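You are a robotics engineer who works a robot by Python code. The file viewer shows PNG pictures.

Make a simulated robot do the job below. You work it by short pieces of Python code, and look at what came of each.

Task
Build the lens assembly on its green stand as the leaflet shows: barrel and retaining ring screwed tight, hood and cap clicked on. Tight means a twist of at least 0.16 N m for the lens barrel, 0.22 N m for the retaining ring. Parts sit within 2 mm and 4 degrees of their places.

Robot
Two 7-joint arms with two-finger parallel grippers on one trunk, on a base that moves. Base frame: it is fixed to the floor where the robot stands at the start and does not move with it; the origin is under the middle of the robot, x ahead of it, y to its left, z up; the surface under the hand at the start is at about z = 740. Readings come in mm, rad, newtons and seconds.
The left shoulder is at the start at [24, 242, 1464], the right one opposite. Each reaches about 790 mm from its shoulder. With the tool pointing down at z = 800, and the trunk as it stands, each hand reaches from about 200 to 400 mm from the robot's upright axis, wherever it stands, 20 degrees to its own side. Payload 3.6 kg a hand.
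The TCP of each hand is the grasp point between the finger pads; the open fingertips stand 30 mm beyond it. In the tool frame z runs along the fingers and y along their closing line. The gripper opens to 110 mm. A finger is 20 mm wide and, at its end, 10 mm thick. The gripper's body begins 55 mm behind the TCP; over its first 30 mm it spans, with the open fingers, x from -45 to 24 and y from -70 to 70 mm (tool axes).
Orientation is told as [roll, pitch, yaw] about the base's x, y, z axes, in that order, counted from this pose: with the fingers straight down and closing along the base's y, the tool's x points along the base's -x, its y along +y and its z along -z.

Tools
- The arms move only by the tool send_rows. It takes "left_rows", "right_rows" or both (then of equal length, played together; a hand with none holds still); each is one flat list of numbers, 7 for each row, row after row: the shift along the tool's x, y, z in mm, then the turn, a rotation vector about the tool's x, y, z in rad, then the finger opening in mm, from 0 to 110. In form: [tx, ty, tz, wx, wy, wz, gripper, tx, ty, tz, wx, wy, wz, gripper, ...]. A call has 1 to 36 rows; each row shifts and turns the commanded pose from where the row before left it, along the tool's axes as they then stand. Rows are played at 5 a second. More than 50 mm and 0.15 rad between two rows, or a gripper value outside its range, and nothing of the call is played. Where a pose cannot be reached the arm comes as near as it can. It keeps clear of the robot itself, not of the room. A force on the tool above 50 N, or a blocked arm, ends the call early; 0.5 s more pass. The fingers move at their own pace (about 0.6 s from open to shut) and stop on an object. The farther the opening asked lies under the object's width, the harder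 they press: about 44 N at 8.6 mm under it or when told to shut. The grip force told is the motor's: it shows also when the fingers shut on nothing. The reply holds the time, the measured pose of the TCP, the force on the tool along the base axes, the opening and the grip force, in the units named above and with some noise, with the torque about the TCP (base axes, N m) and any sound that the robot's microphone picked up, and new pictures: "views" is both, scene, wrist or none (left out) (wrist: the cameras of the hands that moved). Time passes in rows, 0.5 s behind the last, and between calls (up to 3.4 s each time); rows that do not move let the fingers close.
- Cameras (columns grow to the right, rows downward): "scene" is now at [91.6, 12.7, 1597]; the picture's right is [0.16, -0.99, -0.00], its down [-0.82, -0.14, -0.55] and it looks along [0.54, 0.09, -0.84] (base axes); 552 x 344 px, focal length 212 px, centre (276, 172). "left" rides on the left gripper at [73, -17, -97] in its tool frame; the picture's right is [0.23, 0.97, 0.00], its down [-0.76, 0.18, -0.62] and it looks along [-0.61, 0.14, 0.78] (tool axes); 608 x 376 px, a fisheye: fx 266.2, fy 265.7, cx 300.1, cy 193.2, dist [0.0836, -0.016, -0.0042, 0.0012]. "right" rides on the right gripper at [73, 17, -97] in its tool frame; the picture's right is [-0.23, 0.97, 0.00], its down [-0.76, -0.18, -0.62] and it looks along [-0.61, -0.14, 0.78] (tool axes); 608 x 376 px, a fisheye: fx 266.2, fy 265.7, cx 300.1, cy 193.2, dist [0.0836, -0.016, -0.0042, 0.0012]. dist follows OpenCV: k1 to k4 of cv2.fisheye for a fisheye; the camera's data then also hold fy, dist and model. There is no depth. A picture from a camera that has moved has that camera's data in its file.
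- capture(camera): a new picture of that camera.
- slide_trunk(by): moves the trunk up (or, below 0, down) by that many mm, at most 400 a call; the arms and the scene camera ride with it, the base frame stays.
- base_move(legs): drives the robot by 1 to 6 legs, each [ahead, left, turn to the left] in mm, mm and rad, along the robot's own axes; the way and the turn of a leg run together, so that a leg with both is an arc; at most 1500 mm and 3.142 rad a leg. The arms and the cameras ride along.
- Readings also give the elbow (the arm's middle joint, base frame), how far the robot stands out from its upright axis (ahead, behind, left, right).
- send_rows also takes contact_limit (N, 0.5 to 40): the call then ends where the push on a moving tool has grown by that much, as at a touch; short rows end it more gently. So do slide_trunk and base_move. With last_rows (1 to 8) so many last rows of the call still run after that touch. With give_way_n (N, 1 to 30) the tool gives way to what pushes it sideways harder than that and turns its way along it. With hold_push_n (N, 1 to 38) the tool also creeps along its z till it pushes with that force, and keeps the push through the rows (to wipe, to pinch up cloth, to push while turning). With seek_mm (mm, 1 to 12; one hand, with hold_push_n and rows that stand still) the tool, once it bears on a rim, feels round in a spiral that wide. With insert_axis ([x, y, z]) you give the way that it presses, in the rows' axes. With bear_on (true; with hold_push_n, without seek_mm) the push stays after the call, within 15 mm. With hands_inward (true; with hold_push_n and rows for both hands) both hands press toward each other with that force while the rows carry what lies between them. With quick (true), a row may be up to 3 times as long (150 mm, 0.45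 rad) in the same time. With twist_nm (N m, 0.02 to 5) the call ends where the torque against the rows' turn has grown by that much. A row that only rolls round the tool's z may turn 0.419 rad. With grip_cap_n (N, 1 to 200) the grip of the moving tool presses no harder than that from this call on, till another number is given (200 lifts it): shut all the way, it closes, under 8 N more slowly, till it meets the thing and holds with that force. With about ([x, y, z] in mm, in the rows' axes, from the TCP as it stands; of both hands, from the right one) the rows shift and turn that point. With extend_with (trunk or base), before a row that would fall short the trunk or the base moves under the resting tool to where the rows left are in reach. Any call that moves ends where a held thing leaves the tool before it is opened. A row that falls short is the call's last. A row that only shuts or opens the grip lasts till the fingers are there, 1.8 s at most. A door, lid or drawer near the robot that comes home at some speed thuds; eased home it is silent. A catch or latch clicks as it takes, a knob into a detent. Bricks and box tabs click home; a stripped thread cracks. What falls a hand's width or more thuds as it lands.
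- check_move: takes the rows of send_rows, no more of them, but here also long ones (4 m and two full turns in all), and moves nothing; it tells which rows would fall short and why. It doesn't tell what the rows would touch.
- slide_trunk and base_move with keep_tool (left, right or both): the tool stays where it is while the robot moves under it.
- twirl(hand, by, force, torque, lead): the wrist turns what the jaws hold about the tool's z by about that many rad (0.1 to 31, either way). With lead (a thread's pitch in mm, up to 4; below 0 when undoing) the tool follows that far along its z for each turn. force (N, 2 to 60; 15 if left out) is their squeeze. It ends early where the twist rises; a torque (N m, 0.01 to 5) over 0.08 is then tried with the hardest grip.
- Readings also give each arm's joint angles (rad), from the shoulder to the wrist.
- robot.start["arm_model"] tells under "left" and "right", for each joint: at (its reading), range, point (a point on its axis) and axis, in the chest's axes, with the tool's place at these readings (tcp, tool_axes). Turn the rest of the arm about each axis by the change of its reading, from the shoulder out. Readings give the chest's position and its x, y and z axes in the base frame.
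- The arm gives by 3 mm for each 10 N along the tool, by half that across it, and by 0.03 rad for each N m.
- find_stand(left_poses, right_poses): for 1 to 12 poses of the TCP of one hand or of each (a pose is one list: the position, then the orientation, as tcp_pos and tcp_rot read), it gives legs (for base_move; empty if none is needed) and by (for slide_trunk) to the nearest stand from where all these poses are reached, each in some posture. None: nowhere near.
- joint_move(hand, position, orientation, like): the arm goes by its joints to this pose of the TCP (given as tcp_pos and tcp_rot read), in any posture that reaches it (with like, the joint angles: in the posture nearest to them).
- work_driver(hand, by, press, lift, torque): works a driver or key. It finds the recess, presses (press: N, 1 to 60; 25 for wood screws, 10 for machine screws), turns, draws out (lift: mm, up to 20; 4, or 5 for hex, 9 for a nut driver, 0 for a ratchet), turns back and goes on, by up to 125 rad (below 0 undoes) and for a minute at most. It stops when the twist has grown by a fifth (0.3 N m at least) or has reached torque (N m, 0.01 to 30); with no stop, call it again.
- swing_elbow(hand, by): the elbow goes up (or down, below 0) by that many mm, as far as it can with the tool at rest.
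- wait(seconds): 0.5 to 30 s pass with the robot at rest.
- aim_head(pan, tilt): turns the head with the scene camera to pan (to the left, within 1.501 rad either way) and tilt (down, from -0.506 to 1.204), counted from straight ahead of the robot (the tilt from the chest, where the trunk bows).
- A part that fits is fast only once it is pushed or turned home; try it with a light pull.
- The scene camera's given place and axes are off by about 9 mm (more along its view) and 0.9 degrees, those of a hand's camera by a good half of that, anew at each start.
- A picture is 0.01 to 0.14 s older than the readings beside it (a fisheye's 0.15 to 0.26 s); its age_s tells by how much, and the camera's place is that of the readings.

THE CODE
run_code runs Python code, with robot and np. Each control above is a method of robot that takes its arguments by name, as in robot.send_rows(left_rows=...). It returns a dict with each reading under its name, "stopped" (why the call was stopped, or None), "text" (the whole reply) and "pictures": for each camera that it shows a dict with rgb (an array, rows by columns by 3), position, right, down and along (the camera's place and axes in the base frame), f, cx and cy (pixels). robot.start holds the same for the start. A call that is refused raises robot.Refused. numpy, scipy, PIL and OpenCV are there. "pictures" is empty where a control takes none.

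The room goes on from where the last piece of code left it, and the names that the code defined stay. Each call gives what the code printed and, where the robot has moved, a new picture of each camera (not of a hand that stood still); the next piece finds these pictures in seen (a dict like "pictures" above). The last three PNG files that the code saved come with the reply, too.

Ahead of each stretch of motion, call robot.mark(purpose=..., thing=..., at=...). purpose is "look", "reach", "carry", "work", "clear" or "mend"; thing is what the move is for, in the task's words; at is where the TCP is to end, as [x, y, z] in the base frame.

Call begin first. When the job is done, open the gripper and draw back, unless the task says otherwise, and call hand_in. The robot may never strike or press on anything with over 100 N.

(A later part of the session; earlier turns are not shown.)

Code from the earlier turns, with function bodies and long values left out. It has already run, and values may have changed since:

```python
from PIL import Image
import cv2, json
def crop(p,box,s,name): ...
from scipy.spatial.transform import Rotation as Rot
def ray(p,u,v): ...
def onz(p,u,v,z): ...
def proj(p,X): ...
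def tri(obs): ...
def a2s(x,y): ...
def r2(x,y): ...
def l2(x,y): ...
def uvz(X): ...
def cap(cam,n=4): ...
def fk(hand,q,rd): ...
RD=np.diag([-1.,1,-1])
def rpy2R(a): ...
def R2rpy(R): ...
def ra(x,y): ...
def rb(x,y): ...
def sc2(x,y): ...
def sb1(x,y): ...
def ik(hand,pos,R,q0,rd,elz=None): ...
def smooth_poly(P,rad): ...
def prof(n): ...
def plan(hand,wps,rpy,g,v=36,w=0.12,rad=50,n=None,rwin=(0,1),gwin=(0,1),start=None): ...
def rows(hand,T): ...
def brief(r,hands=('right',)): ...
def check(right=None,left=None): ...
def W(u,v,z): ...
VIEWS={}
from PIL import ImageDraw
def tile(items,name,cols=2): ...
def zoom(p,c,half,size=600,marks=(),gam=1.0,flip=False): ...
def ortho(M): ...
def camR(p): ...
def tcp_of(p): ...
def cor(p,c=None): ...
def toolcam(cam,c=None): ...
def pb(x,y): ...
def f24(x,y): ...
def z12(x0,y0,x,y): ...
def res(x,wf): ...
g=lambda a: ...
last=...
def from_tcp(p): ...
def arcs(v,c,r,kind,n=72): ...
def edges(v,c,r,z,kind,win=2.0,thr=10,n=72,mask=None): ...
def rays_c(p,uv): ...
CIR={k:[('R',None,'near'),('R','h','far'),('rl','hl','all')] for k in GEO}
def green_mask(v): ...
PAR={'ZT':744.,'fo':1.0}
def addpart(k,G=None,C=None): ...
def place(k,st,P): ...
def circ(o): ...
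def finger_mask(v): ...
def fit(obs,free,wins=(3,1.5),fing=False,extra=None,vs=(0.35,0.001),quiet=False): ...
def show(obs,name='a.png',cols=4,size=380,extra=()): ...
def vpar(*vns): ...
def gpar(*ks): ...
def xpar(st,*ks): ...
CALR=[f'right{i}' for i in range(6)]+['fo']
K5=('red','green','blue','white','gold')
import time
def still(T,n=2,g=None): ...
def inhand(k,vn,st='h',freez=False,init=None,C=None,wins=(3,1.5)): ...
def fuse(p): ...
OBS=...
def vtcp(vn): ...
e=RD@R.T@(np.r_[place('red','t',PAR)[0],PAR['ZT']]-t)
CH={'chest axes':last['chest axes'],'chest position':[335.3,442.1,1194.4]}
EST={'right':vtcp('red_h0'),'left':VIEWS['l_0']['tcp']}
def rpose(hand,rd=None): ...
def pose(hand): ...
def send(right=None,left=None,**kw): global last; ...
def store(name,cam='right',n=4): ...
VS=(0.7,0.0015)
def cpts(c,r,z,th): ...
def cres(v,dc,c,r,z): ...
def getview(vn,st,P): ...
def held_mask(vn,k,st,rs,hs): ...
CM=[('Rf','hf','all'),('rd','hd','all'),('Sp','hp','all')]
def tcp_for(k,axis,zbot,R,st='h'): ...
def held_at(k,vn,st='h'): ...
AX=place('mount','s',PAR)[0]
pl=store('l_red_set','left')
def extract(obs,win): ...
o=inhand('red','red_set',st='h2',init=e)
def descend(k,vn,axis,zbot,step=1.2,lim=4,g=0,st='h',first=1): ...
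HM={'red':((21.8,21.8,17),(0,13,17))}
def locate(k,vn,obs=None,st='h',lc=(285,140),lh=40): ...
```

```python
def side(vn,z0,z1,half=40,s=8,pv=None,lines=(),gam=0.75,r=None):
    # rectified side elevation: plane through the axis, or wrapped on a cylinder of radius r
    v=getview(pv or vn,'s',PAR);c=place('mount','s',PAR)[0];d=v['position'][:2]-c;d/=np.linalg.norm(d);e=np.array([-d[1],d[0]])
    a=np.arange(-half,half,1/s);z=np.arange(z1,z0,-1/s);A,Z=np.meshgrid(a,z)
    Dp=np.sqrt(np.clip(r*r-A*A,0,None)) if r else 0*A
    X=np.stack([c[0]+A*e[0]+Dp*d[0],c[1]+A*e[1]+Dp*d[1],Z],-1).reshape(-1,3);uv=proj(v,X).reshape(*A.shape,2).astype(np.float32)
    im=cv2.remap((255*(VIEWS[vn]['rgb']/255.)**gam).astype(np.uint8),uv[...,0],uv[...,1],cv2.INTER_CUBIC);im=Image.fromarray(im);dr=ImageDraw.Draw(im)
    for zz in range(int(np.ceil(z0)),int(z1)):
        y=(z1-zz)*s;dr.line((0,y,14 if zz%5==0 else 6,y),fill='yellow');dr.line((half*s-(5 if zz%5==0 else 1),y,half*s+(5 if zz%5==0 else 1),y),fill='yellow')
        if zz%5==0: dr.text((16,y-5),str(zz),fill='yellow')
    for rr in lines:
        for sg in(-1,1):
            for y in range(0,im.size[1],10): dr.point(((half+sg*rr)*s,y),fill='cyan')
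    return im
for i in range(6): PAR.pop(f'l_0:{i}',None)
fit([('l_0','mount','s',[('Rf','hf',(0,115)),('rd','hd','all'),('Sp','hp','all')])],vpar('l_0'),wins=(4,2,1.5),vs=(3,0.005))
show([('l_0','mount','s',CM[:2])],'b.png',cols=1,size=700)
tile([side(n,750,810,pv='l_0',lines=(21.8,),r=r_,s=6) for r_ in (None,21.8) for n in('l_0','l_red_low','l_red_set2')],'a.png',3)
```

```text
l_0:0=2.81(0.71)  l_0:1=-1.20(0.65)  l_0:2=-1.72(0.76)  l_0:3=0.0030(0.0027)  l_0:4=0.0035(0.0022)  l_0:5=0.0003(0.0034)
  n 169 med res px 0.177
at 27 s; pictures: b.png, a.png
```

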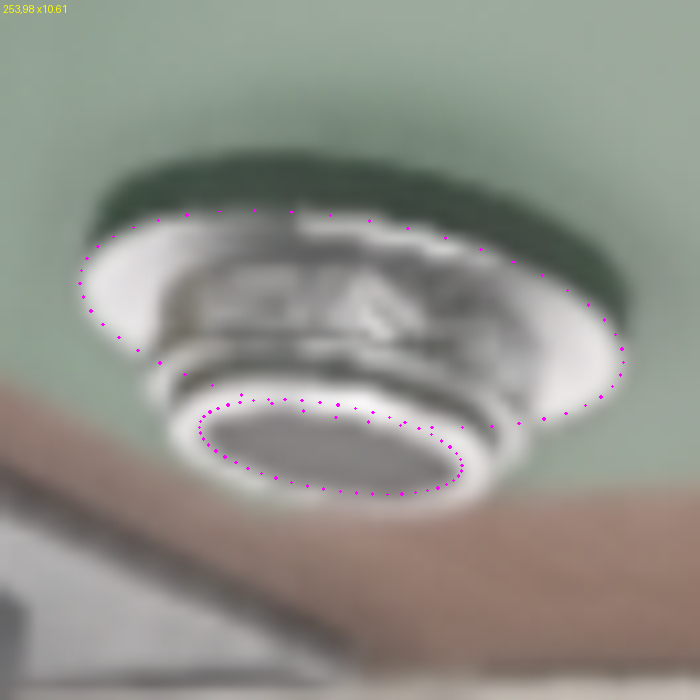

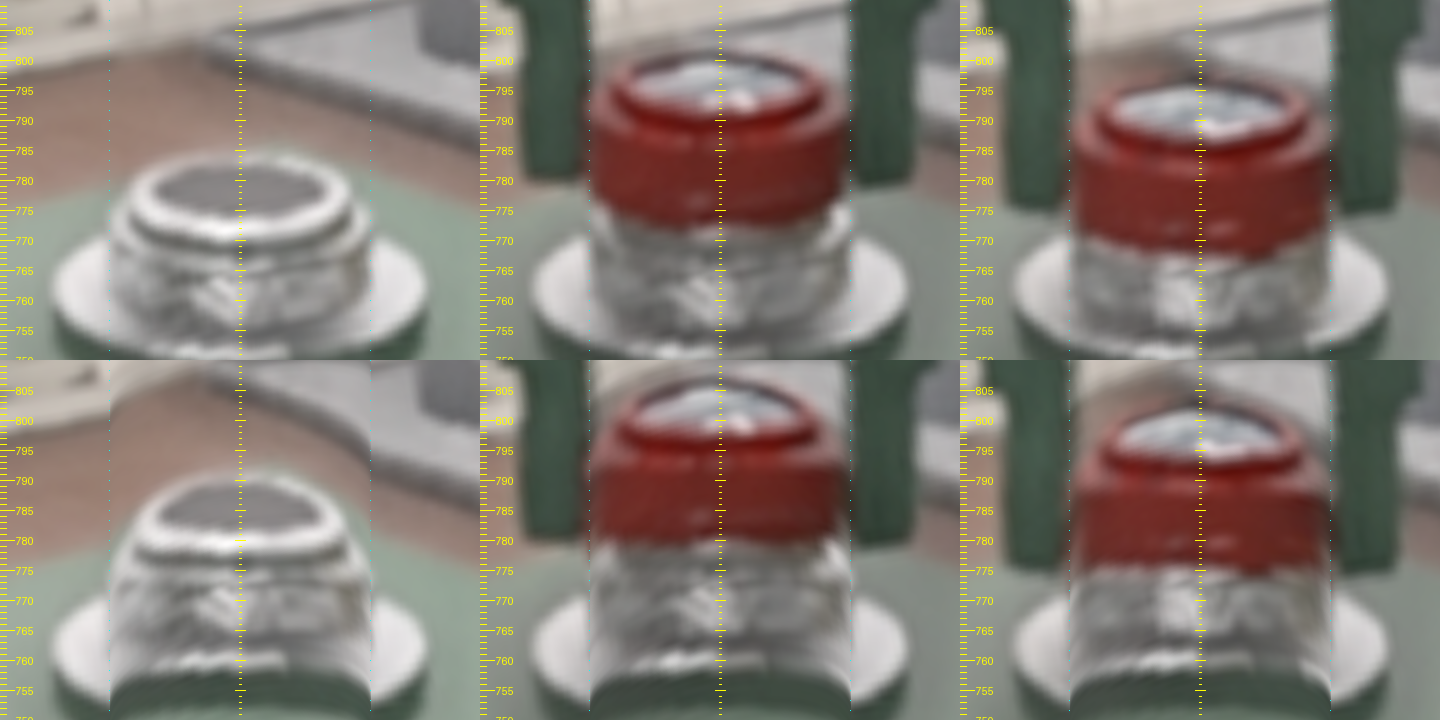

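```python
def release_and_go(vn,thing_old,thing,xy,yaw,zpre,g,zup,gopen=None,via=(),rad=35):
    EST['right']=vtcp(vn);t,R=EST['right'];gopen=gopen or g
    tgt=np.r_[xy,zpre]
    T=[(t,R,gopen)]+still(plan('right',[[t[0],t[1],zup],*via,[xy[0],xy[1],max(zpre+35,min(zup,zpre+70)) if not via else via[-1][2]],tgt],[0,0,yaw],(gopen,g),rad=rad,rwin=(0.12,0.85),gwin=(0.2,0.3)),3)
    c=robot.check_move(right_rows=rows('right',T))
    if 'every row is in reach' not in c['text']: print(c['text']);raise SystemExit
    robot.mark(purpose="reach",thing=thing,at=[float(x) for x in tgt])
    return send(T)
release_and_go('red_set2','red lens element','purple spacer ring',[749.5,86.5],-1.2,808,58,850)
store('purple_pre');store('l_red_done','left')
addpart('purple',dict(R=21.75,h=9.5,rl=13,hl=12.5),[('R',None,'near'),('R','h',(85,135)),('rl','hl',(0,70))])
PAR['purple.t.x'],PAR['purple.t.y']=749.5,86.5
op=('purple_pre','purple','t')
fit([op],xpar('t','purple')+['purple.h','purple.rl'])
show([op],cols=2,size=600,extra=[side('l_red_done',750,825,pv='l_0',lines=(21.8,),r=21.8,s=8,half=37)])
```

```text
t 30.3 stopped: None ["right joints allow a turn about the tool's z of: [5.061, -1.396]"]
  right [749.8, 84.3, 809.9] [0.001, -0.006, -1.204] F [-0.5, 0.4, -0.2] M [-0.02, -0.05, 0.01] open 57.8 0.0 
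    q [1.457, 1.035, -1.85, 1.646, -2.121, 1.281, -1.606] el [534.5, -50.3, 1139.3] chest [334.7, 441.8, 1193.8]
    fk [748.274  84.372 809.047]
    purple_pre cam-derived [750.661  84.593 809.467]
purple.t.x=750.00(0.08)  purple.t.y=88.06(0.10)  purple.h=10.36(0.31)  purple.rl=13.65(0.12)
  n 77 med res px 0.125
at 30 s; pictures: scene, right, a.png
```

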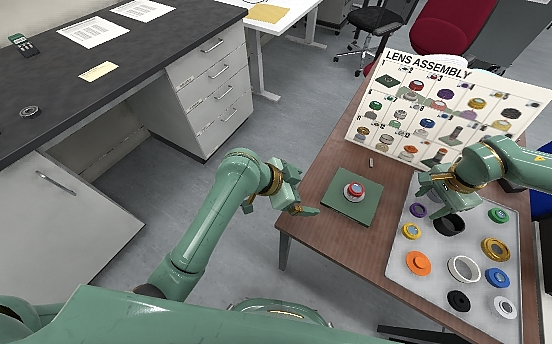

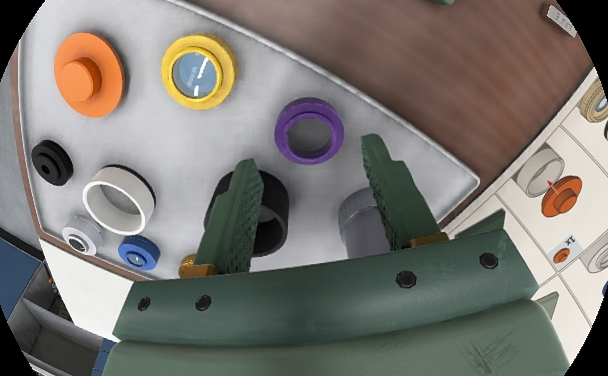

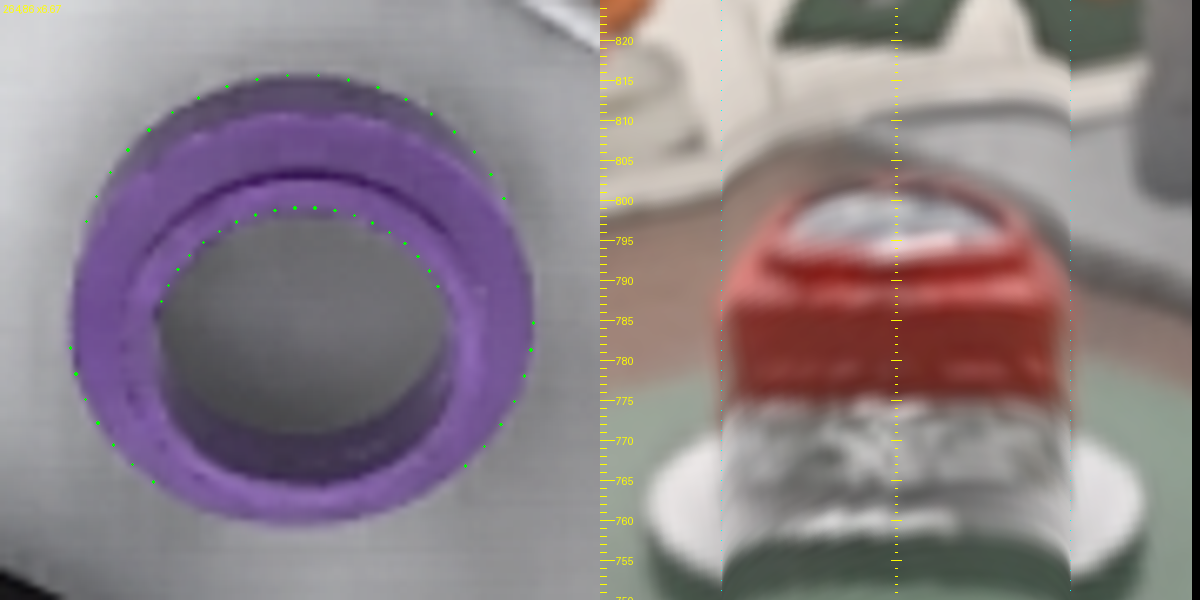

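```python
def grab(xy,z,yaw,g,capn=25,v=16):
    T=plan('right',[np.r_[xy,z]],[0,0,yaw],g,v=v);T=still(T,2,0)
    return send(T,grip_cap_n=capn)
grab([749.9,87.5],775.0,-1.2,58)
store('purple_h0')
CIR['purple']=[('R',None,'near'),('R','h','all')];PAR['purple.h']=8.5
ob=[(v,k,'t') for v in('purple_pre','purple_h0') for k in('purple','black','blue','orange','yellow')]
addpart('yellow',dict(R=21.75,h=12,rl=12.7,hl=15.5),[('R',None,'near'),('R','h','all')])
ob+=[(v,k,'t') for v in('r2',) for k in('purple','orange','yellow')]+[(v,k,'t') for v in('red_hov','red_low','red_set') for k in('black','orange','yellow')]+[(v,'mount','s') for v in('r2','red_hov','red_low','red_set')]
OBS+=ob
RV=['r0','r2','red_pre','red_g','red_h0','red_hov','red_low','red_set','purple_pre','purple_h0']
t0=time.time()
fit(OBS,xpar('t','purple','yellow','orange')+['purple.h','purple.R','yellow.h','yellow.R']+gpar('orange')+vpar('purple_pre','purple_h0'),wins=(4,2.5,1.5),vs=(0.8,0.0015))
def tray_in_hand(k,vn):
    t,R=vtcp(vn);return RD@R.T@(np.r_[place(k,'t',PAR)[0],PAR['ZT']]-t)
e=tray_in_hand('purple','purple_h0');print(e,vtcp('purple_h0')[0])
inhand('purple','purple_h0',st='h2',init=e,freez=True);o=inhand('purple','purple_h0',init=e)
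show([o,('purple_h0','yellow','t'),('purple_h0','orange','t')],cols=3,size=500)
```

```text
t 32.8 stopped: None ["right joints allow a turn about the tool's z of: [5.061, -1.396]"]
  right [750.0, 87.7, 775.0] [0.001, -0.004, -1.2] F [-0.4, -0.4, 0.4] M [-0.02, 0.05, -0.02] open 42.7 25.6 
    q [1.381, 0.983, -1.848, 1.567, -2.117, 1.204, -1.593] el [541.8, -41.2, 1121.6] chest [334.7, 441.8, 1193.8]
    fk [748.692  87.186 775.334]
    purple_h0 cam-derived [750.022  88.429 776.092]
purple.t.x=749.61(0.13)  purple.t.y=86.75(0.17)  yellow.t.x=680.78(0.09)  yellow.t.y=120.22(0.13)  orange.t.x=598.39(0.12)  orange.t.y=116.97(0.13)  purple.h=10.01(0.23)  purple.R=21.83(0.07)  yellow.h=12.26(0.14)  yellow.R=21.87(0.05)  orange.R=29.65(0.12)  orange.h=8.08(0.19)  orange.rk=12.87(0.16)  orange.hk=16.97(0.20)  purple_pre:0=-0.34(0.12)  purple_pre:1=-1.14(0.16)  purple_pre:2=0.02(0.23)  purple_pre:3=0.0005(0.0009)  purple_pre:4=-0.0003(0.0010)  purple_pre:5=-0.0019(0.0007)  purple_h0:0=-0.33(0.12)  purple_h0:1=-1.63(0.15)  purple_h0:2=-0.32(0.20)  purple_h0:3=-0.0011(0.0009)  purple_h0:4=0.0010(0.0009)  purple_h0:5=0.0008(0.0007)
  n 4782 med res px 0.17
[ -0.607   0.206 -31.901] [749.643  86.243 775.041]
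purple.h2.x=-0.56(0.17)  purple.h2.y=-0.07(0.10)  purple.h2.z=-31.78(0.29)
  n 65 med res px 0.114
purple.h.x=-0.50(0.06)  purple.h.y=-0.08(0.09)
  n 66 med res px 0.15
at 33 s; pictures: scene, right, a.png
```

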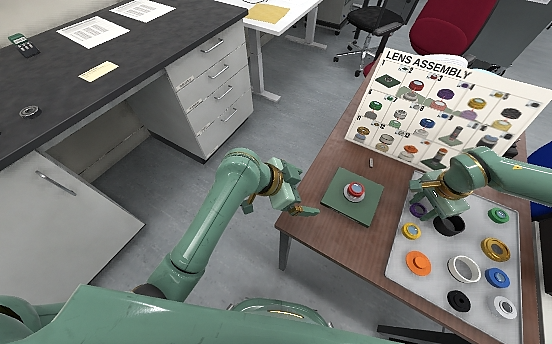

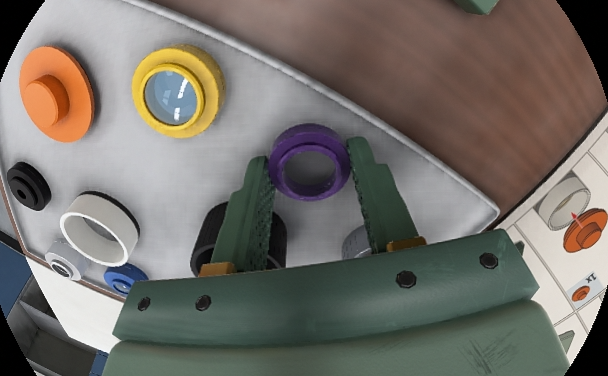

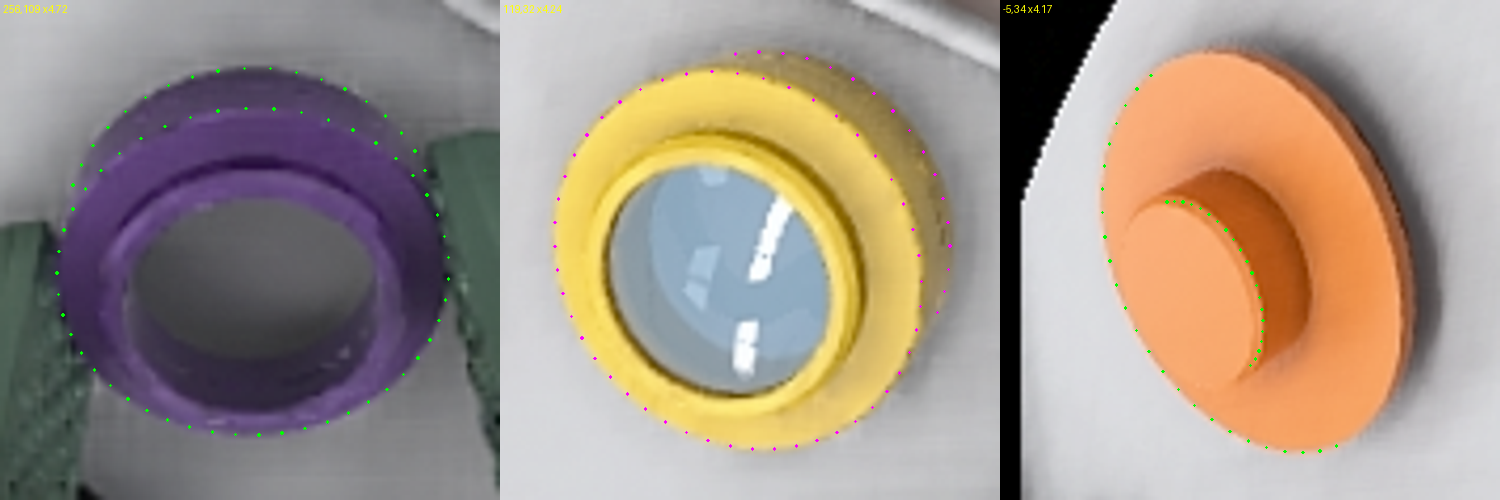

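```python
def vtcpP(vn,P):
    t,R=VIEWS[vn]['tcp'];o=np.array([P.get(f'{vn}:{i}',0.) for i in range(6)]);return t+o[:3],Rot.from_rotvec(o[3:]).as_matrix()@R
def ex(P):
    t,R=vtcpP('red_h0',P);h=R.T@(np.array([P['red.t.x'],P['red.t.y'],P['ZT']])-t)
    t,R=vtcpP('red_set',P);w=t+R@h
    return np.r_[(w-[P['mount.s.x'],P['mount.s.y'],P['mount.s.z']+12.2])/0.25,h[1]/0.2]
KA=K5+('purple','yellow','orange','black')
free=CALR+['ZT']+[n for n in gpar(*KA) if n not in('purple.rl','purple.hl','yellow.rl','yellow.hl','black.rl','black.hl')]+xpar('t',*KA)+vpar(*RV)+xpar('s','mount')+['mount.s.z','mount.Rf','mount.rd','mount.hd','mount.Sp','mount.hp','plate.yaw']
PAR_OLD=dict(PAR)
t0=time.time();fit(OBS,free,wins=(1.5,),fing=True,extra=ex,vs=(0.7,0.0015));print(time.time()-t0,ex(PAR)*.25,toolcam('right')['position'])
for n in RV: print(n,vtcp(n)[0],fk('right',VIEWS[n]['q'],CH)[0]-vtcp(n)[0] if 'q' in VIEWS[n] else '')
```

```text
right0=-4.26(0.22)  right1=-4.26(0.43)  right2=1.22(0.98)  right3=-0.0055(0.0010)  right4=-0.0048(0.0013)  right5=-0.0010(0.0014)  fo=0.16(0.33)  ZT=742.03(0.99)  red.R=21.79(0.10)  red.h=13.22(0.36)  red.rl=14.75(0.05)  red.hl=16.76(0.20)  green.R=21.92(0.17)  green.h=12.39(0.48)  green.rl=10.64(0.08)  green.hl=15.94(0.29)  blue.R=21.72(0.09)  blue.h=13.48(0.21)  blue.rl=10.94(0.07)  blue.hl=16.49(0.12)  white.R=21.82(0.14)  white.h=19.56(0.35)  white.rl=9.96(0.08)  white.hl=24.12(0.21)  gold.R=29.56(0.10)  gold.h=11.39(0.25)  gold.rl=13.26(0.05)  gold.hl=11.18(0.14)  purple.R=21.84(0.09)  purple.h=10.29(0.26)  yellow.R=21.79(0.06)  yellow.h=13.30(0.15)  orange.R=29.56(0.13)  orange.h=8.96(0.21)  orange.rk=13.54(0.20)  orange.hk=18.62(0.25)  black.R=21.55(0.11)  black.h=9.85(0.21)  red.t.x=784.40(0.40)  red.t.y=-73.75(0.63)  green.t.x=767.83(0.46)  green.t.y=-135.15(0.70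)  blue.t.x=594.04(0.44)  blue.t.y=-65.70(0.62)  white.t.x=529.46(0.48)  white.t.y=-48.48(0.67)  gold.t.x=665.74(0.42)  gold.t.y=-89.25(0.62)  purple.t.x=750.01(0.33)  purple.t.y=86.61(0.53)  yellow.t.x=681.15(0.33)  yellow.t.y=120.32(0.49)  orange.t.x=598.98(0.39)  orange.t.y=117.21(0.51)  black.t.x=528.03(0.46)  black.t.y=40.09(0.60)  r0:0=1.29(0.93)  r0:1=0.03(0.95)  r0:2=0.50(0.58)  r0:3=0.0002(0.0014)  r0:4=-0.0013(0.0012)  r0:5=0.0005(0.0015)  r2:0=0.58(0.49)  r2:1=0.28(0.48)  r2:2=-0.05(0.44)  r2:3=-0.0009(0.0010)  r2:4=0.0009(0.0011)  r2:5=-0.0002(0.0008)  red_pre:0=-0.18(0.38)  red_pre:1=0.10(0.38)  red_pre:2=-0.10(0.36)  red_pre:3=0.0007(0.0014)  red_pre:4=0.0001(0.0012)  red_pre:5=-0.0012(0.0009)  red_g:0=0.56(0.37)  red_g:1=1.07(0.36)  red_g:2=-1.01(0.32)  red_g:3=-0.0003(0.0014)  red_g:4=0.0000(0.0011)  red_g:5=0.0000(0.0010)  red_h0:0=-0.16(0.37)  red_h0:1=-0.11(0.36)  red_h0:2=0.56(0.31)  red_h0:3=-0.0007(0.0014)  red_h0:4=0.0003(0.0011)  red_h0:5=0.0001(0.0010)  red_hov:0=-0.10(0.35)  red_hov:1=-0.06(0.33)  red_hov:2=0.45(0.32)  red_hov:3=0.0000(0.0012)  red_hov:4=-0.0002(0.0011)  red_hov:5=0.0009(0.0008)  red_low:0=-0.09(0.35)  red_low:1=0.48(0.33)  red_low:2=0.27(0.31)  red_low:3=-0.0003(0.0012)  red_low:4=-0.0005(0.0011)  red_low:5=-0.0002(0.0008)  red_set:0=-0.22(0.35)  red_set:1=0.09(0.33)  red_set:2=-0.75(0.30)  red_set:3=-0.0000(0.0012)  red_set:4=-0.0002(0.0011)  red_set:5=-0.0003(0.0008)  purple_pre:0=-0.17(0.27)  purple_pre:1=-0.67(0.29)  purple_pre:2=0.25(0.32)  purple_pre:3=0.0012(0.0011)  purple_pre:4=-0.0005(0.0011)  purple_pre:5=-0.0011(0.0008)  purple_h0:0=-0.29(0.27)  purple_h0:1=-1.19(0.29)  purple_h0:2=-0.10(0.31)  purple_h0:3=-0.0002(0.0010)  purple_h0:4=0.0005(0.0010)  purple_h0:5=0.0018(0.0008)  mount.s.x=769.71(0.43)  mount.s.y=274.57(0.51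)  mount.s.z=764.56(1.01)  mount.Rf=30.80(0.08)  mount.rd=14.72(0.10)  mount.hd=14.57(0.34)  mount.Sp=-73.22(0.18)  mount.hp=-8.12(0.27)  plate.yaw=-0.3771(0.0021)
  n 4772 med res px 0.151
8.951326847076416 [-0.119  0.114 -0.007 -0.135] [ 76.47   13.533 -93.788]
r0 [ 391.562 -128.895 1022.378] 
r2 [ 676.753  315.111 1022.452] 
red_pre [785.335 -66.525 873.589] 
red_g [784.966 -74.125 777.683] 
red_h0 [784.444 -73.278 775.8  ] 
red_hov [770.411 273.429 840.899] [-0.819  0.543 -0.494]
red_low [770.159 274.773 815.107] [-1.159  0.246 -0.244]
red_set [769.349 275.088 810.525] [-1.152  1.226 -0.204]
purple_pre [749.819  84.466 809.369] [-1.545 -0.094 -0.322]
purple_h0 [749.685  86.691 775.261] [-0.993  0.495  0.073]
at 33 s; pictures: none, as the robot has not moved
```

```python
AX=place('mount','s',PAR)[0];FKO=np.array([-1.1,0.5,-0.25])
fit([('l_0','mount','s',[('Rf','hf',(0,115)),('rd','hd','all'),('Sp','hp','all')])],vpar('l_0'),wins=(3,1.5),vs=(3,0.005))
def seat(k,z,xy=None):
    xy=AX if xy is None else xy;PAR[f'{k}.s.x'],PAR[f'{k}.s.y'],PAR[f'{k}.s.z']=xy[0],xy[1],z
seat('red',776.6)
e=tray_in_hand('purple','purple_h0');print(e);inhand('purple','purple_h0',init=e)
HM['purple']=((21.8,21.8,16),(0,10,13.5))
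def carry(k,vn,thing,zbot,zup,yaw=-1.1,via=(),rad=40,zover=22):
    EST['right']=vtcp(vn);t,R=EST['right'];tgt=tcp_for(k,AX,zbot,rpy2R([0,0,yaw]))
    T=plan('right',[[t[0],t[1],zup],*via,tgt+[0,0,zover],tgt+[0,0,4]],[0,0,yaw],0,rad=rad,rwin=(0.12,0.8));T=still(T+[(tgt,T[-1][1],0)],3)
    c=robot.check_move(right_rows=rows('right',T))
    if 'every row is in reach' not in c['text']: print(c['text']);raise SystemExit
    robot.mark(purpose="carry",thing=thing,at=[float(x) for x in tgt-[0,0,8]])
    return send(T)
def locate(k,vn,below=None,st='h',r=21.8,zc=None):
    if np.linalg.norm(np.array(last['chest position'])-CH['chest position'])<3.5:
        t,R=EST['right'];EST['right']=((t+2*(fk('right',last['right_joint angles'],CH)[0]-FKO))/3,R)
    store(vn);store('l_'+vn,'left');held_mask(vn,k,st,*HM[k])
    obs=[(vn,'mount','s',[('Rf','hf',(0,115)),('Sp','hp','all')])]
    fit(obs,vpar(vn),vs=(0.7,0.0012),quiet=True)
    o=inhand(k,vn,st='h2',init=[PAR[f'{k}.{st}.{a}'] for a in 'xyz'])
    hb=held_at(k,vn,st);print('in hand',[round(PAR[f'{k}.{st}.{a}'],2) for a in 'xyz'],'held bottom',hb,'off axis',hb[:2]-AX,'tcp',vtcp(vn)[0],'prior',VIEWS[vn]['tcp'][0],R2rpy(vtcp(vn)[1]))
    v=getview(vn,'s',PAR);mk=[(proj(v,cpts(AX,PAR['mount.Rf'],PAR['mount.s.z'],arcs(v,AX,31,(0,110),48))),'magenta')]
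    if below: mk+=[(proj(v,cpts(AX,PAR[below+'.R'],PAR[below+'.s.z']+h,arcs(v,AX,22,'near',48))),'lime') for h in(0,PAR[below+'.h'])]
    zc=int(zc or hb[2])
    tile([zoom(v,(308,135),70,720,mk,0.75),side('l_'+vn,zc-50,zc+40,pv='l_0',lines=(r,),r=r,s=8,half=42)],'a.png')
carry('purple','purple_h0','purple spacer ring',797.5,835)
locate('purple','purple_low','red')
```

```text
l_0:0=3.99(0.70)  l_0:1=-3.23(0.65)  l_0:2=-1.06(0.76)  l_0:3=0.0037(0.0027)  l_0:4=0.0036(0.0022)  l_0:5=0.0001(0.0035)
  n 168 med res px 0.193
[  0.087   0.293 -33.231]
purple.h.x=0.28(0.06)  purple.h.y=-0.21(0.09)
  n 70 med res px 0.163
t 35.7 stopped: None ["right joints allow a turn about the tool's z of: [4.712, -1.745]"]
  right [769.3, 275.0, 833.2] [0.001, 0.002, -1.106] F [-0.7, 0.3, 0.0] M [0.0, 0.05, 0.02] open 42.7 26.2 
    q [1.491, 0.607, -1.805, 1.641, -2.206, 1.456, -1.356] el [622.9, 45.1, 1125.4] chest [334.7, 441.9, 1193.8]
    fk [768.729 275.655 832.939]
    purple_low cam-derived [769.241 276.192 832.342]
purple.h2.x=0.16(0.07)  purple.h2.y=-0.20(0.11)
  n 54 med res px 0.164
in hand [np.float64(0.28), np.float64(-0.21), np.float64(-33.23)] held bottom [769.686 274.524 799.523] off axis [-0.02 -0.05] tcp [769.765 274.791 832.754] prior [769.567 275.457 832.635] [ 0.001  0.002 -1.105]
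at 36 s; pictures: scene, right, a.png
```

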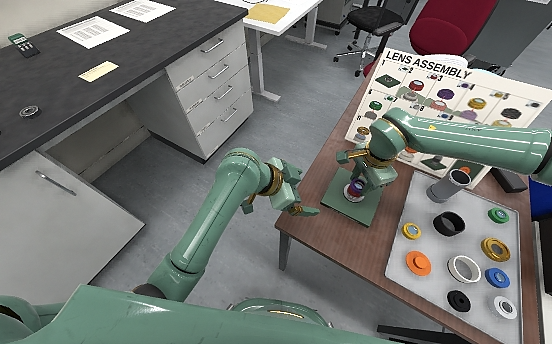

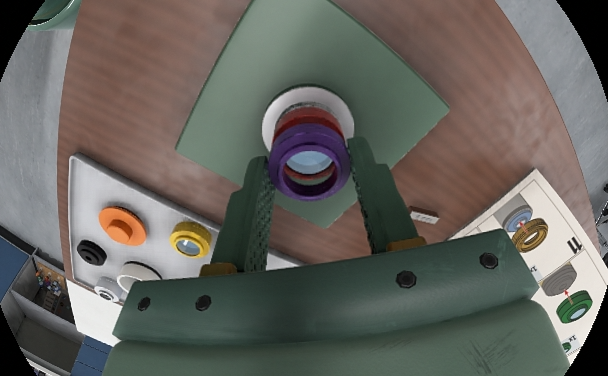

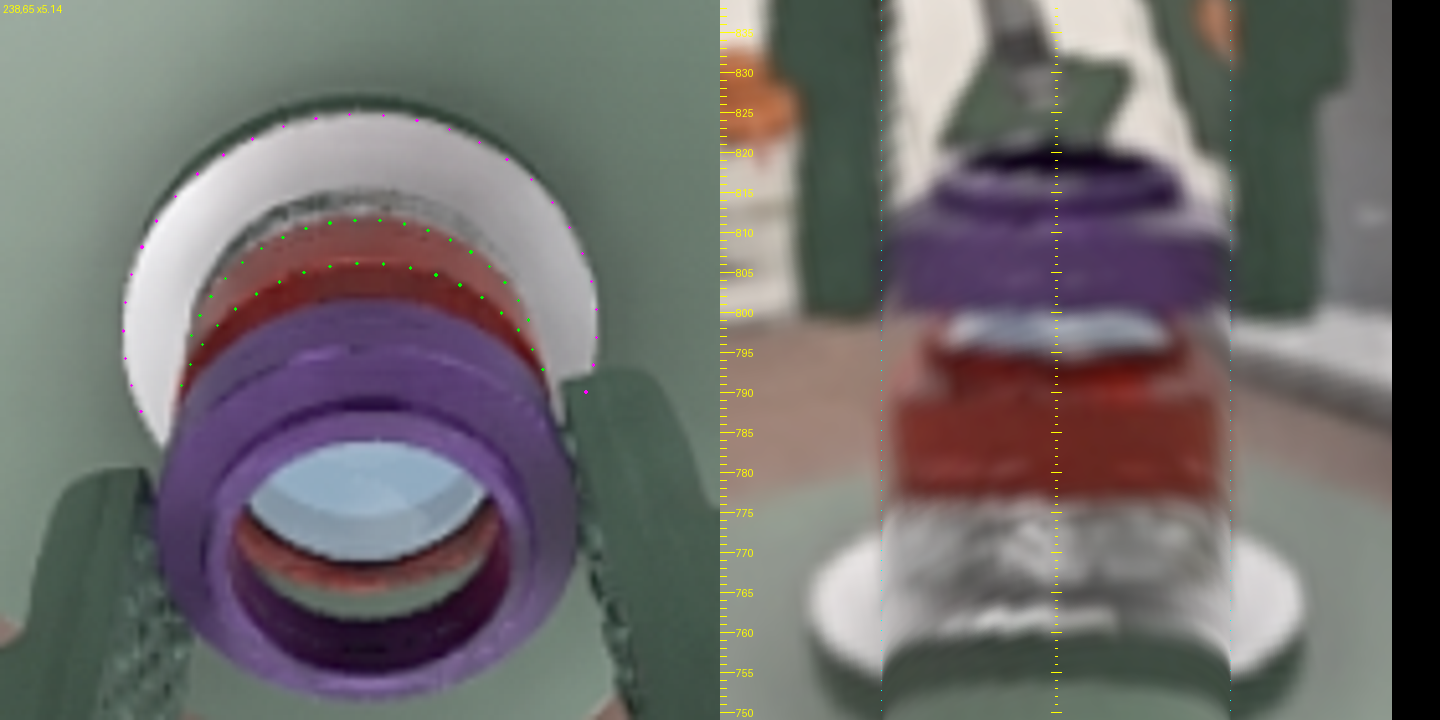

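```python
descend('purple','purple_low',AX,787.0,step=2.0,lim=5,first=0)
locate('purple','purple_set','red')
```

```text
t 37.9 stopped: stopped in row 8 (right hand): the force on the tool changed by as much as was asked; the commanded pose now lies on the row's line, as far along as the tool got ["right joints allow a turn about the tool's z of: [4.712, -1.745]", "stopped in row 8 (right hand): the force on the tool changed by as much as was asked; the commanded pose now lies on the row's line, as far along as the tool got"]
  right [769.6, 276.8, 823.3] [0.001, 0.002, -1.106] F [-0.3, -0.9, 2.7] M [-0.01, -0.01, 0.03] open 42.7 25.6 
    q [1.471, 0.595, -1.808, 1.618, -2.211, 1.438, -1.353] el [623.4, 50.0, 1121.3] chest [334.4, 441.9, 1193.8]
    fk [769.097 276.767 822.831]
    purple_set cam-derived [770.572 276.606 823.028]
purple.h2.x=0.22(0.08)  purple.h2.y=-0.16(0.11)
  n 59 med res px 0.227
in hand [np.float64(0.28), np.float64(-0.21), np.float64(-33.23)] held bottom [770.01  275.489 789.721] off axis [0.304 0.914] tcp [770.098 275.738 822.953] prior [770.19  276.498 823.112] [ 0.001  0.003 -1.106]
at 38 s; pictures: scene, right, a.png
```

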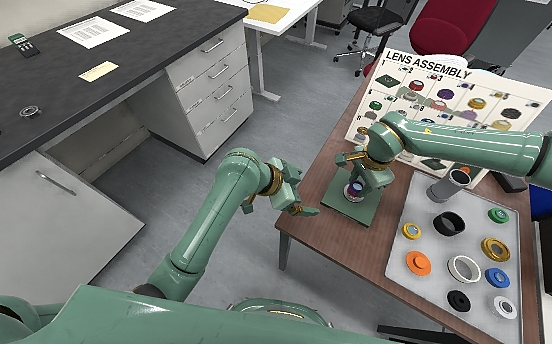

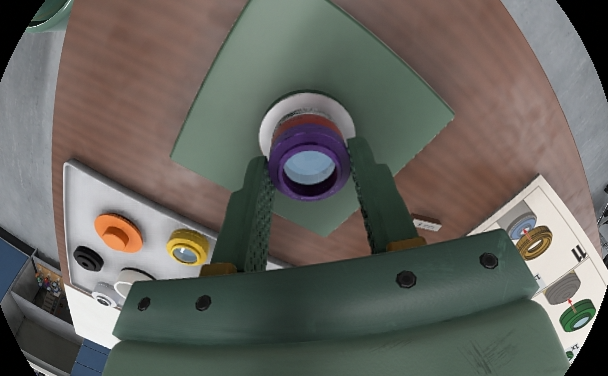

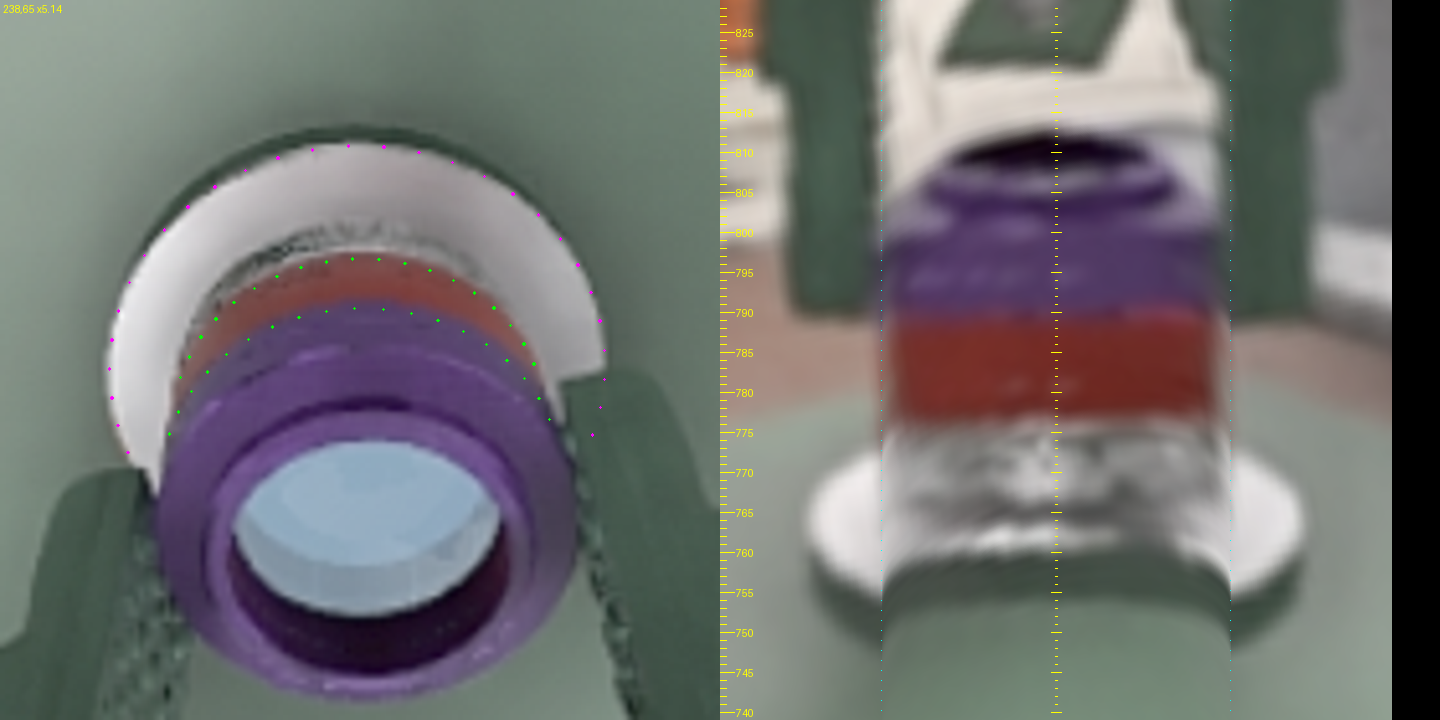

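```python
hb=held_at('purple','purple_set');seat('purple',hb[2],hb[:2])
release_and_go('purple_set','purple spacer ring','yellow lens element',place('yellow','t',PAR)[0],-1.85,806,58,850)
def pre(k,vn,others=()):
    t,R=EST['right']
    if np.linalg.norm(np.array(last['chest position'])-CH['chest position'])<3.5: EST['right']=((t+(fk('right',last['right_joint angles'],CH)[0]-FKO))/2,R)
    store(vn);store('l_'+vn,'left')
    ob=[(vn,j,'t') for j in (k,)+tuple(others)]
    fit(ob,vpar(vn),wins=(4,2.5,1.5),vs=(0.8,0.0015));EST['right']=vtcp(vn)
    print('tcp',vtcp(vn)[0],R2rpy(vtcp(vn)[1]),'part in hand frame',tray_in_hand(k,vn));return ob
ob=pre('yellow','yellow_pre',('orange','black'));OBS+=ob;RV.append('yellow_pre')
show(ob[:1],cols=2,size=640,extra=[side('l_yellow_pre',750,830,pv='l_0',lines=(21.8,),r=21.8,s=8,half=40)])
```

```text
t 41.5 stopped: None ["right joints allow a turn about the tool's z of: [4.189, -2.443]"]
  right [681.6, 122.2, 807.8] [0.001, 0.001, -1.85] F [-0.3, -0.3, 1.0] M [-0.01, 0.02, -0.01] open 57.7 0.0 
    q [1.328, 1.127, -1.766, 1.95, -2.334, 1.347, -0.74] el [505.8, -65.8, 1129.4] chest [334.6, 441.8, 1193.8]
    fk [679.826 122.585 806.849]
    yellow_pre cam-derived [679.384 122.897 808.351]
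yellow_pre:0=0.55(0.11)  yellow_pre:1=-0.21(0.13)  yellow_pre:2=-0.40(0.21)  yellow_pre:3=0.0001(0.0015)  yellow_pre:4=0.0002(0.0013)  yellow_pre:5=0.0004(0.0012)
  n 129 med res px 0.128
tcp [681.117 121.871 807.05 ] [ 0.001  0.    -1.85 ] part in hand frame [  1.487   0.429 -65.019]
at 42 s; pictures: scene, right, a.png
```

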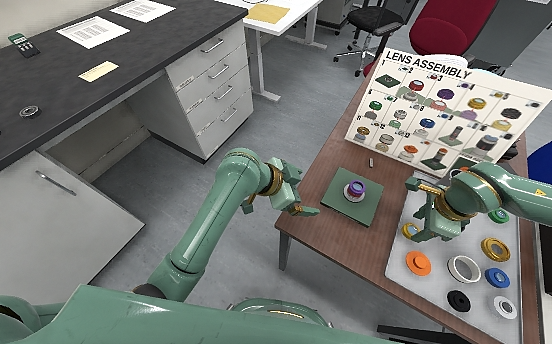

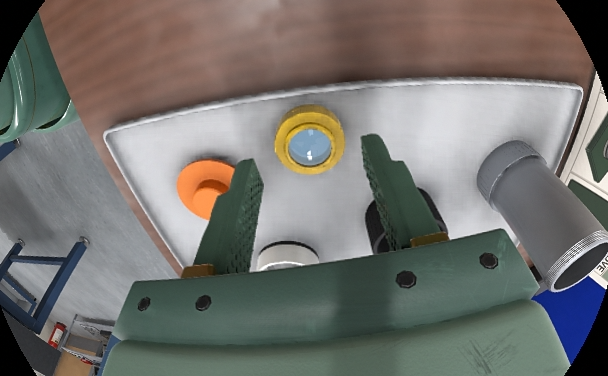

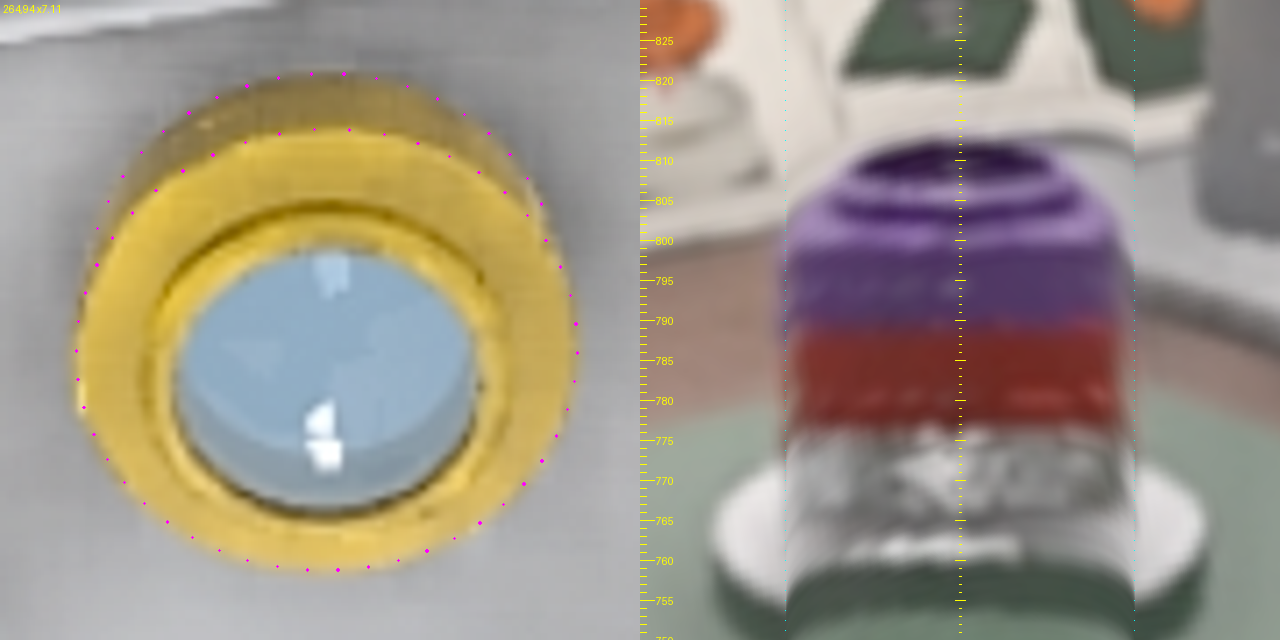

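```python
def gripped(k,vn,others=(),C=None):
    t,R=EST['right']
    if np.linalg.norm(np.array(last['chest position'])-CH['chest position'])<3.5: EST['right']=((t+2*(fk('right',last['right_joint angles'],CH)[0]-FKO))/3,R)
    store(vn);ob=[(vn,j,'t') for j in others]
    if ob: fit(ob,vpar(vn),wins=(3,1.5),vs=(0.6,0.0015),quiet=True)
    e=tray_in_hand(k,vn);print('expected',e,'tcp',vtcp(vn)[0],'prior',VIEWS[vn]['tcp'][0])
    inhand(k,vn,st='h2',init=e,freez=True,C=C,wins=(4,2.5,1.5));e[:2]=PAR[f'{k}.h2.x'],PAR[f'{k}.h2.y'];e[2]=(2*e[2]+PAR[f'{k}.h2.z'])/3
    o=inhand(k,vn,init=e,C=C);show([o]+ob,cols=3,size=500);return ob
grab(place('yellow','t',PAR)[0],775.0,-1.85,58)
ob=gripped('yellow','yellow_h0',('orange',))
```

```text
t 44.1 stopped: None ["right joints allow a turn about the tool's z of: [4.189, -2.618]"]
  right [680.1, 120.5, 775.1] [0.0, 0.001, -1.852] F [-0.7, 1.3, 1.2] M [0.02, -0.02, 0.0] open 43.0 25.9 
    q [1.258, 1.089, -1.772, 1.874, -2.346, 1.269, -0.721] el [508.3, -63.2, 1113.3] chest [334.5, 441.9, 1193.8]
    fk [678.845 119.952 774.764]
    yellow_h0 cam-derived [679.181 120.414 773.636]
expected [ -0.917   0.863 -32.568] tcp [680.067 119.647 774.599] prior [679.842 119.986 774.563]
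yellow.h2.x=-0.16(0.15)  yellow.h2.y=-0.18(0.08)  yellow.h2.z=-32.51(0.26)
  n 75 med res px 0.138
yellow.h.x=-0.14(0.06)  yellow.h.y=-0.18(0.08)
  n 75 med res px 0.13
at 44 s; pictures: scene, right, a.png
```

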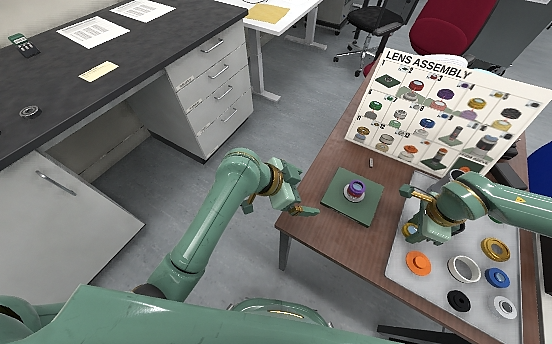

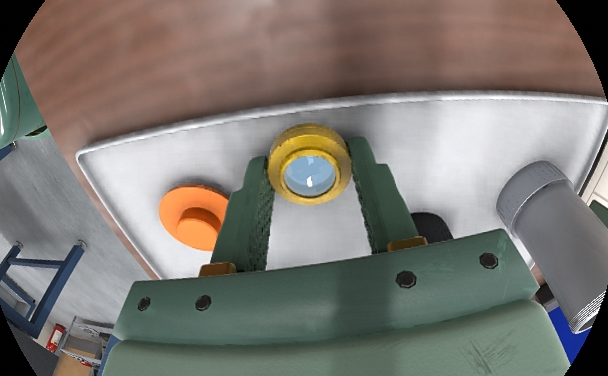

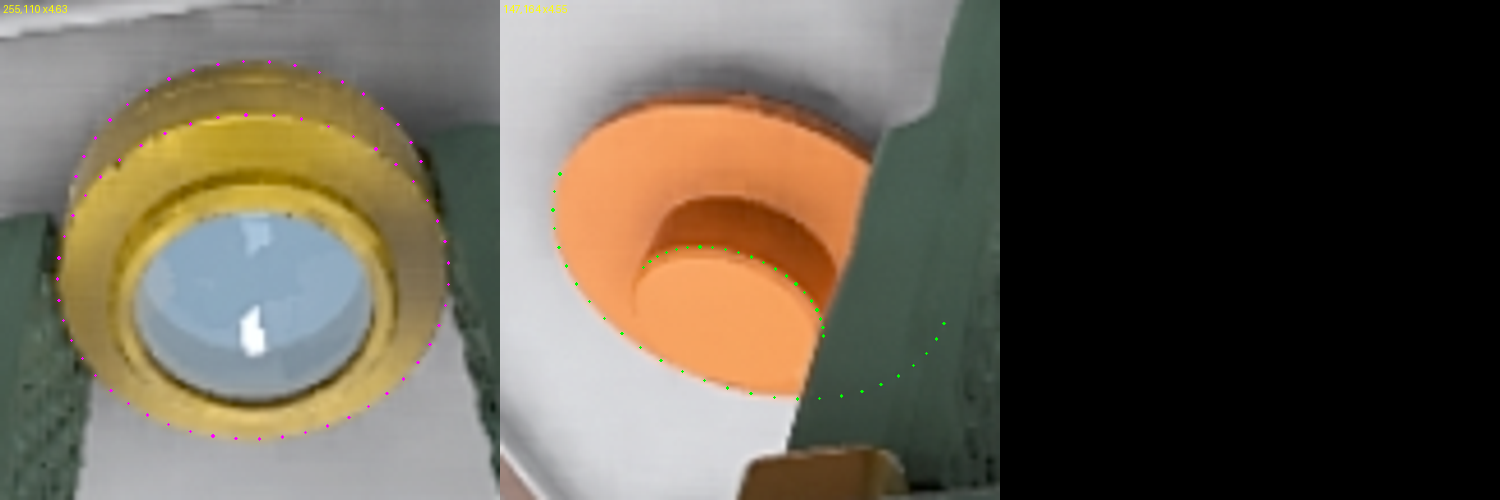

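```python
HM['yellow']=((21.8,21.8,15),(0,13.3,16.5))
carry('yellow','yellow_h0','yellow lens element',809.5,850,yaw=-1.85)
locate('yellow','yellow_low','purple')
def below_fit(k,vn,C=None):
    sv=dict(PAR);fit([(vn,k,'s',C or [('R',None,'near'),('R','h',(0,100))])],xpar('s',k),quiet=True,wins=(2,1.5));xy=place(k,'s',PAR)[0];print(k,'off axis',xy-AX);PAR.update(sv);return xy
below_fit('purple','yellow_low');below_fit('red','yellow_low');below_fit('red','purple_low')
```

```text
t 46.9 stopped: None ["right joints allow a turn about the tool's z of: [4.014, -2.443]"]
  right [770.3, 273.8, 842.0] [0.0, 0.001, -1.85] F [-0.3, -0.2, -0.8] M [0.0, 0.01, -0.04] open 43.0 26.4 
    q [1.44, 0.627, -1.709, 1.656, -2.278, 1.546, -0.658] el [617.6, 43.2, 1117.3] chest [334.8, 441.9, 1193.7]
    fk [768.998 273.496 840.677]
    yellow_low cam-derived [771.451 273.93  839.704]
yellow.h2.x=-0.22(0.06)  yellow.h2.y=-0.20(0.09)
  n 74 med res px 0.177
in hand [np.float64(-0.14), np.float64(-0.18), np.float64(-32.55)] held bottom [770.625 273.627 807.707] off axis [ 0.919 -0.947] tcp [770.76  273.421 840.256] prior [770.544 273.551 840.763] [-0.     0.001 -1.85 ]
purple off axis [0.279 1.165]
red off axis [0.269 1.225]
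red off axis [-0.084  0.41 ]
at 47 s; pictures: scene, right, a.png
```

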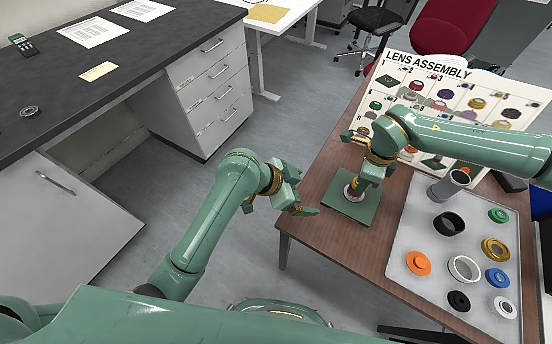

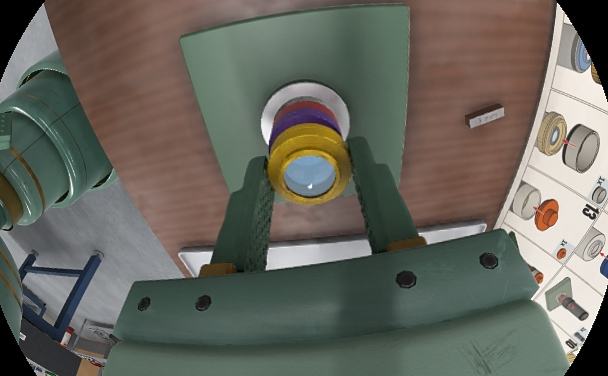

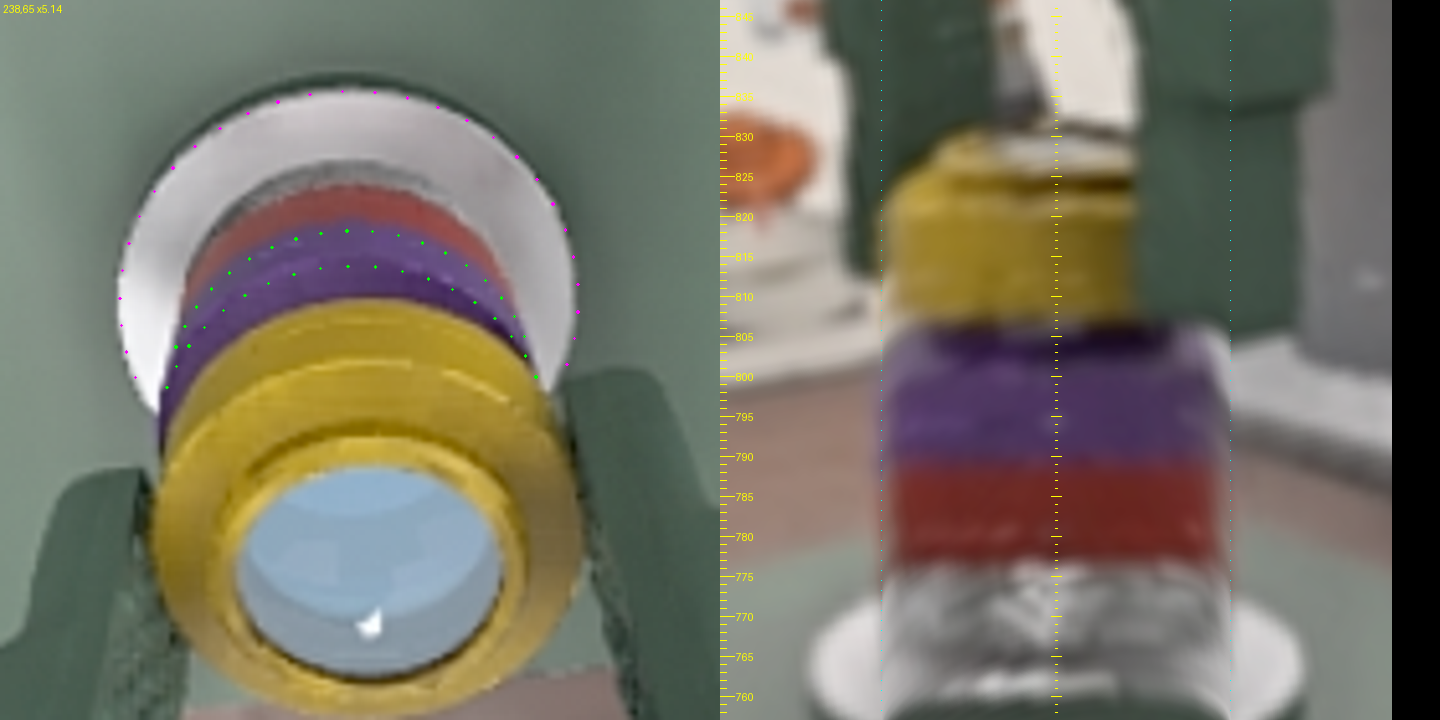

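```python
def approach(k,vn,axis,zbot,st='h',n=2):
    EST['right']=vtcp(vn);t,R=EST['right'];d=np.r_[axis,zbot]-held_at(k,vn,st)
    return send(still([(t+d*(i+1)/n,R,0) for i in range(n)],2))
approach('yellow','yellow_low',AX+[0.15,0.5],804.7)
locate('yellow','yellow_low2','purple');below_fit('purple','yellow_low2',[('R',None,'near')])
```

```text
t 47.9 stopped: None ["right joints allow a turn about the tool's z of: [4.014, -2.443]"]
  right [771.4, 274.9, 837.5] [0.0, 0.001, -1.85] F [0.2, 0.1, -0.5] M [0.02, -0.01, -0.01] open 43.0 25.8 
    q [1.433, 0.623, -1.709, 1.651, -2.281, 1.541, -0.656] el [616.4, 44.4, 1113.6] chest [334.7, 441.8, 1193.7]
    fk [768.623 274.494 837.549]
    yellow_low2 cam-derived [769.615 272.877 838.11 ]
yellow.h2.x=-0.24(0.06)  yellow.h2.y=-0.23(0.08)
  n 73 med res px 0.134
in hand [np.float64(-0.14), np.float64(-0.18), np.float64(-32.55)] held bottom [771.169 274.55  804.818] off axis [ 1.463 -0.025] tcp [771.284 274.327 837.368] prior [769.903 273.82  837.808] [ 0.     0.001 -1.849]
purple off axis [0.642 0.589]
at 48 s; pictures: scene, a.png
```

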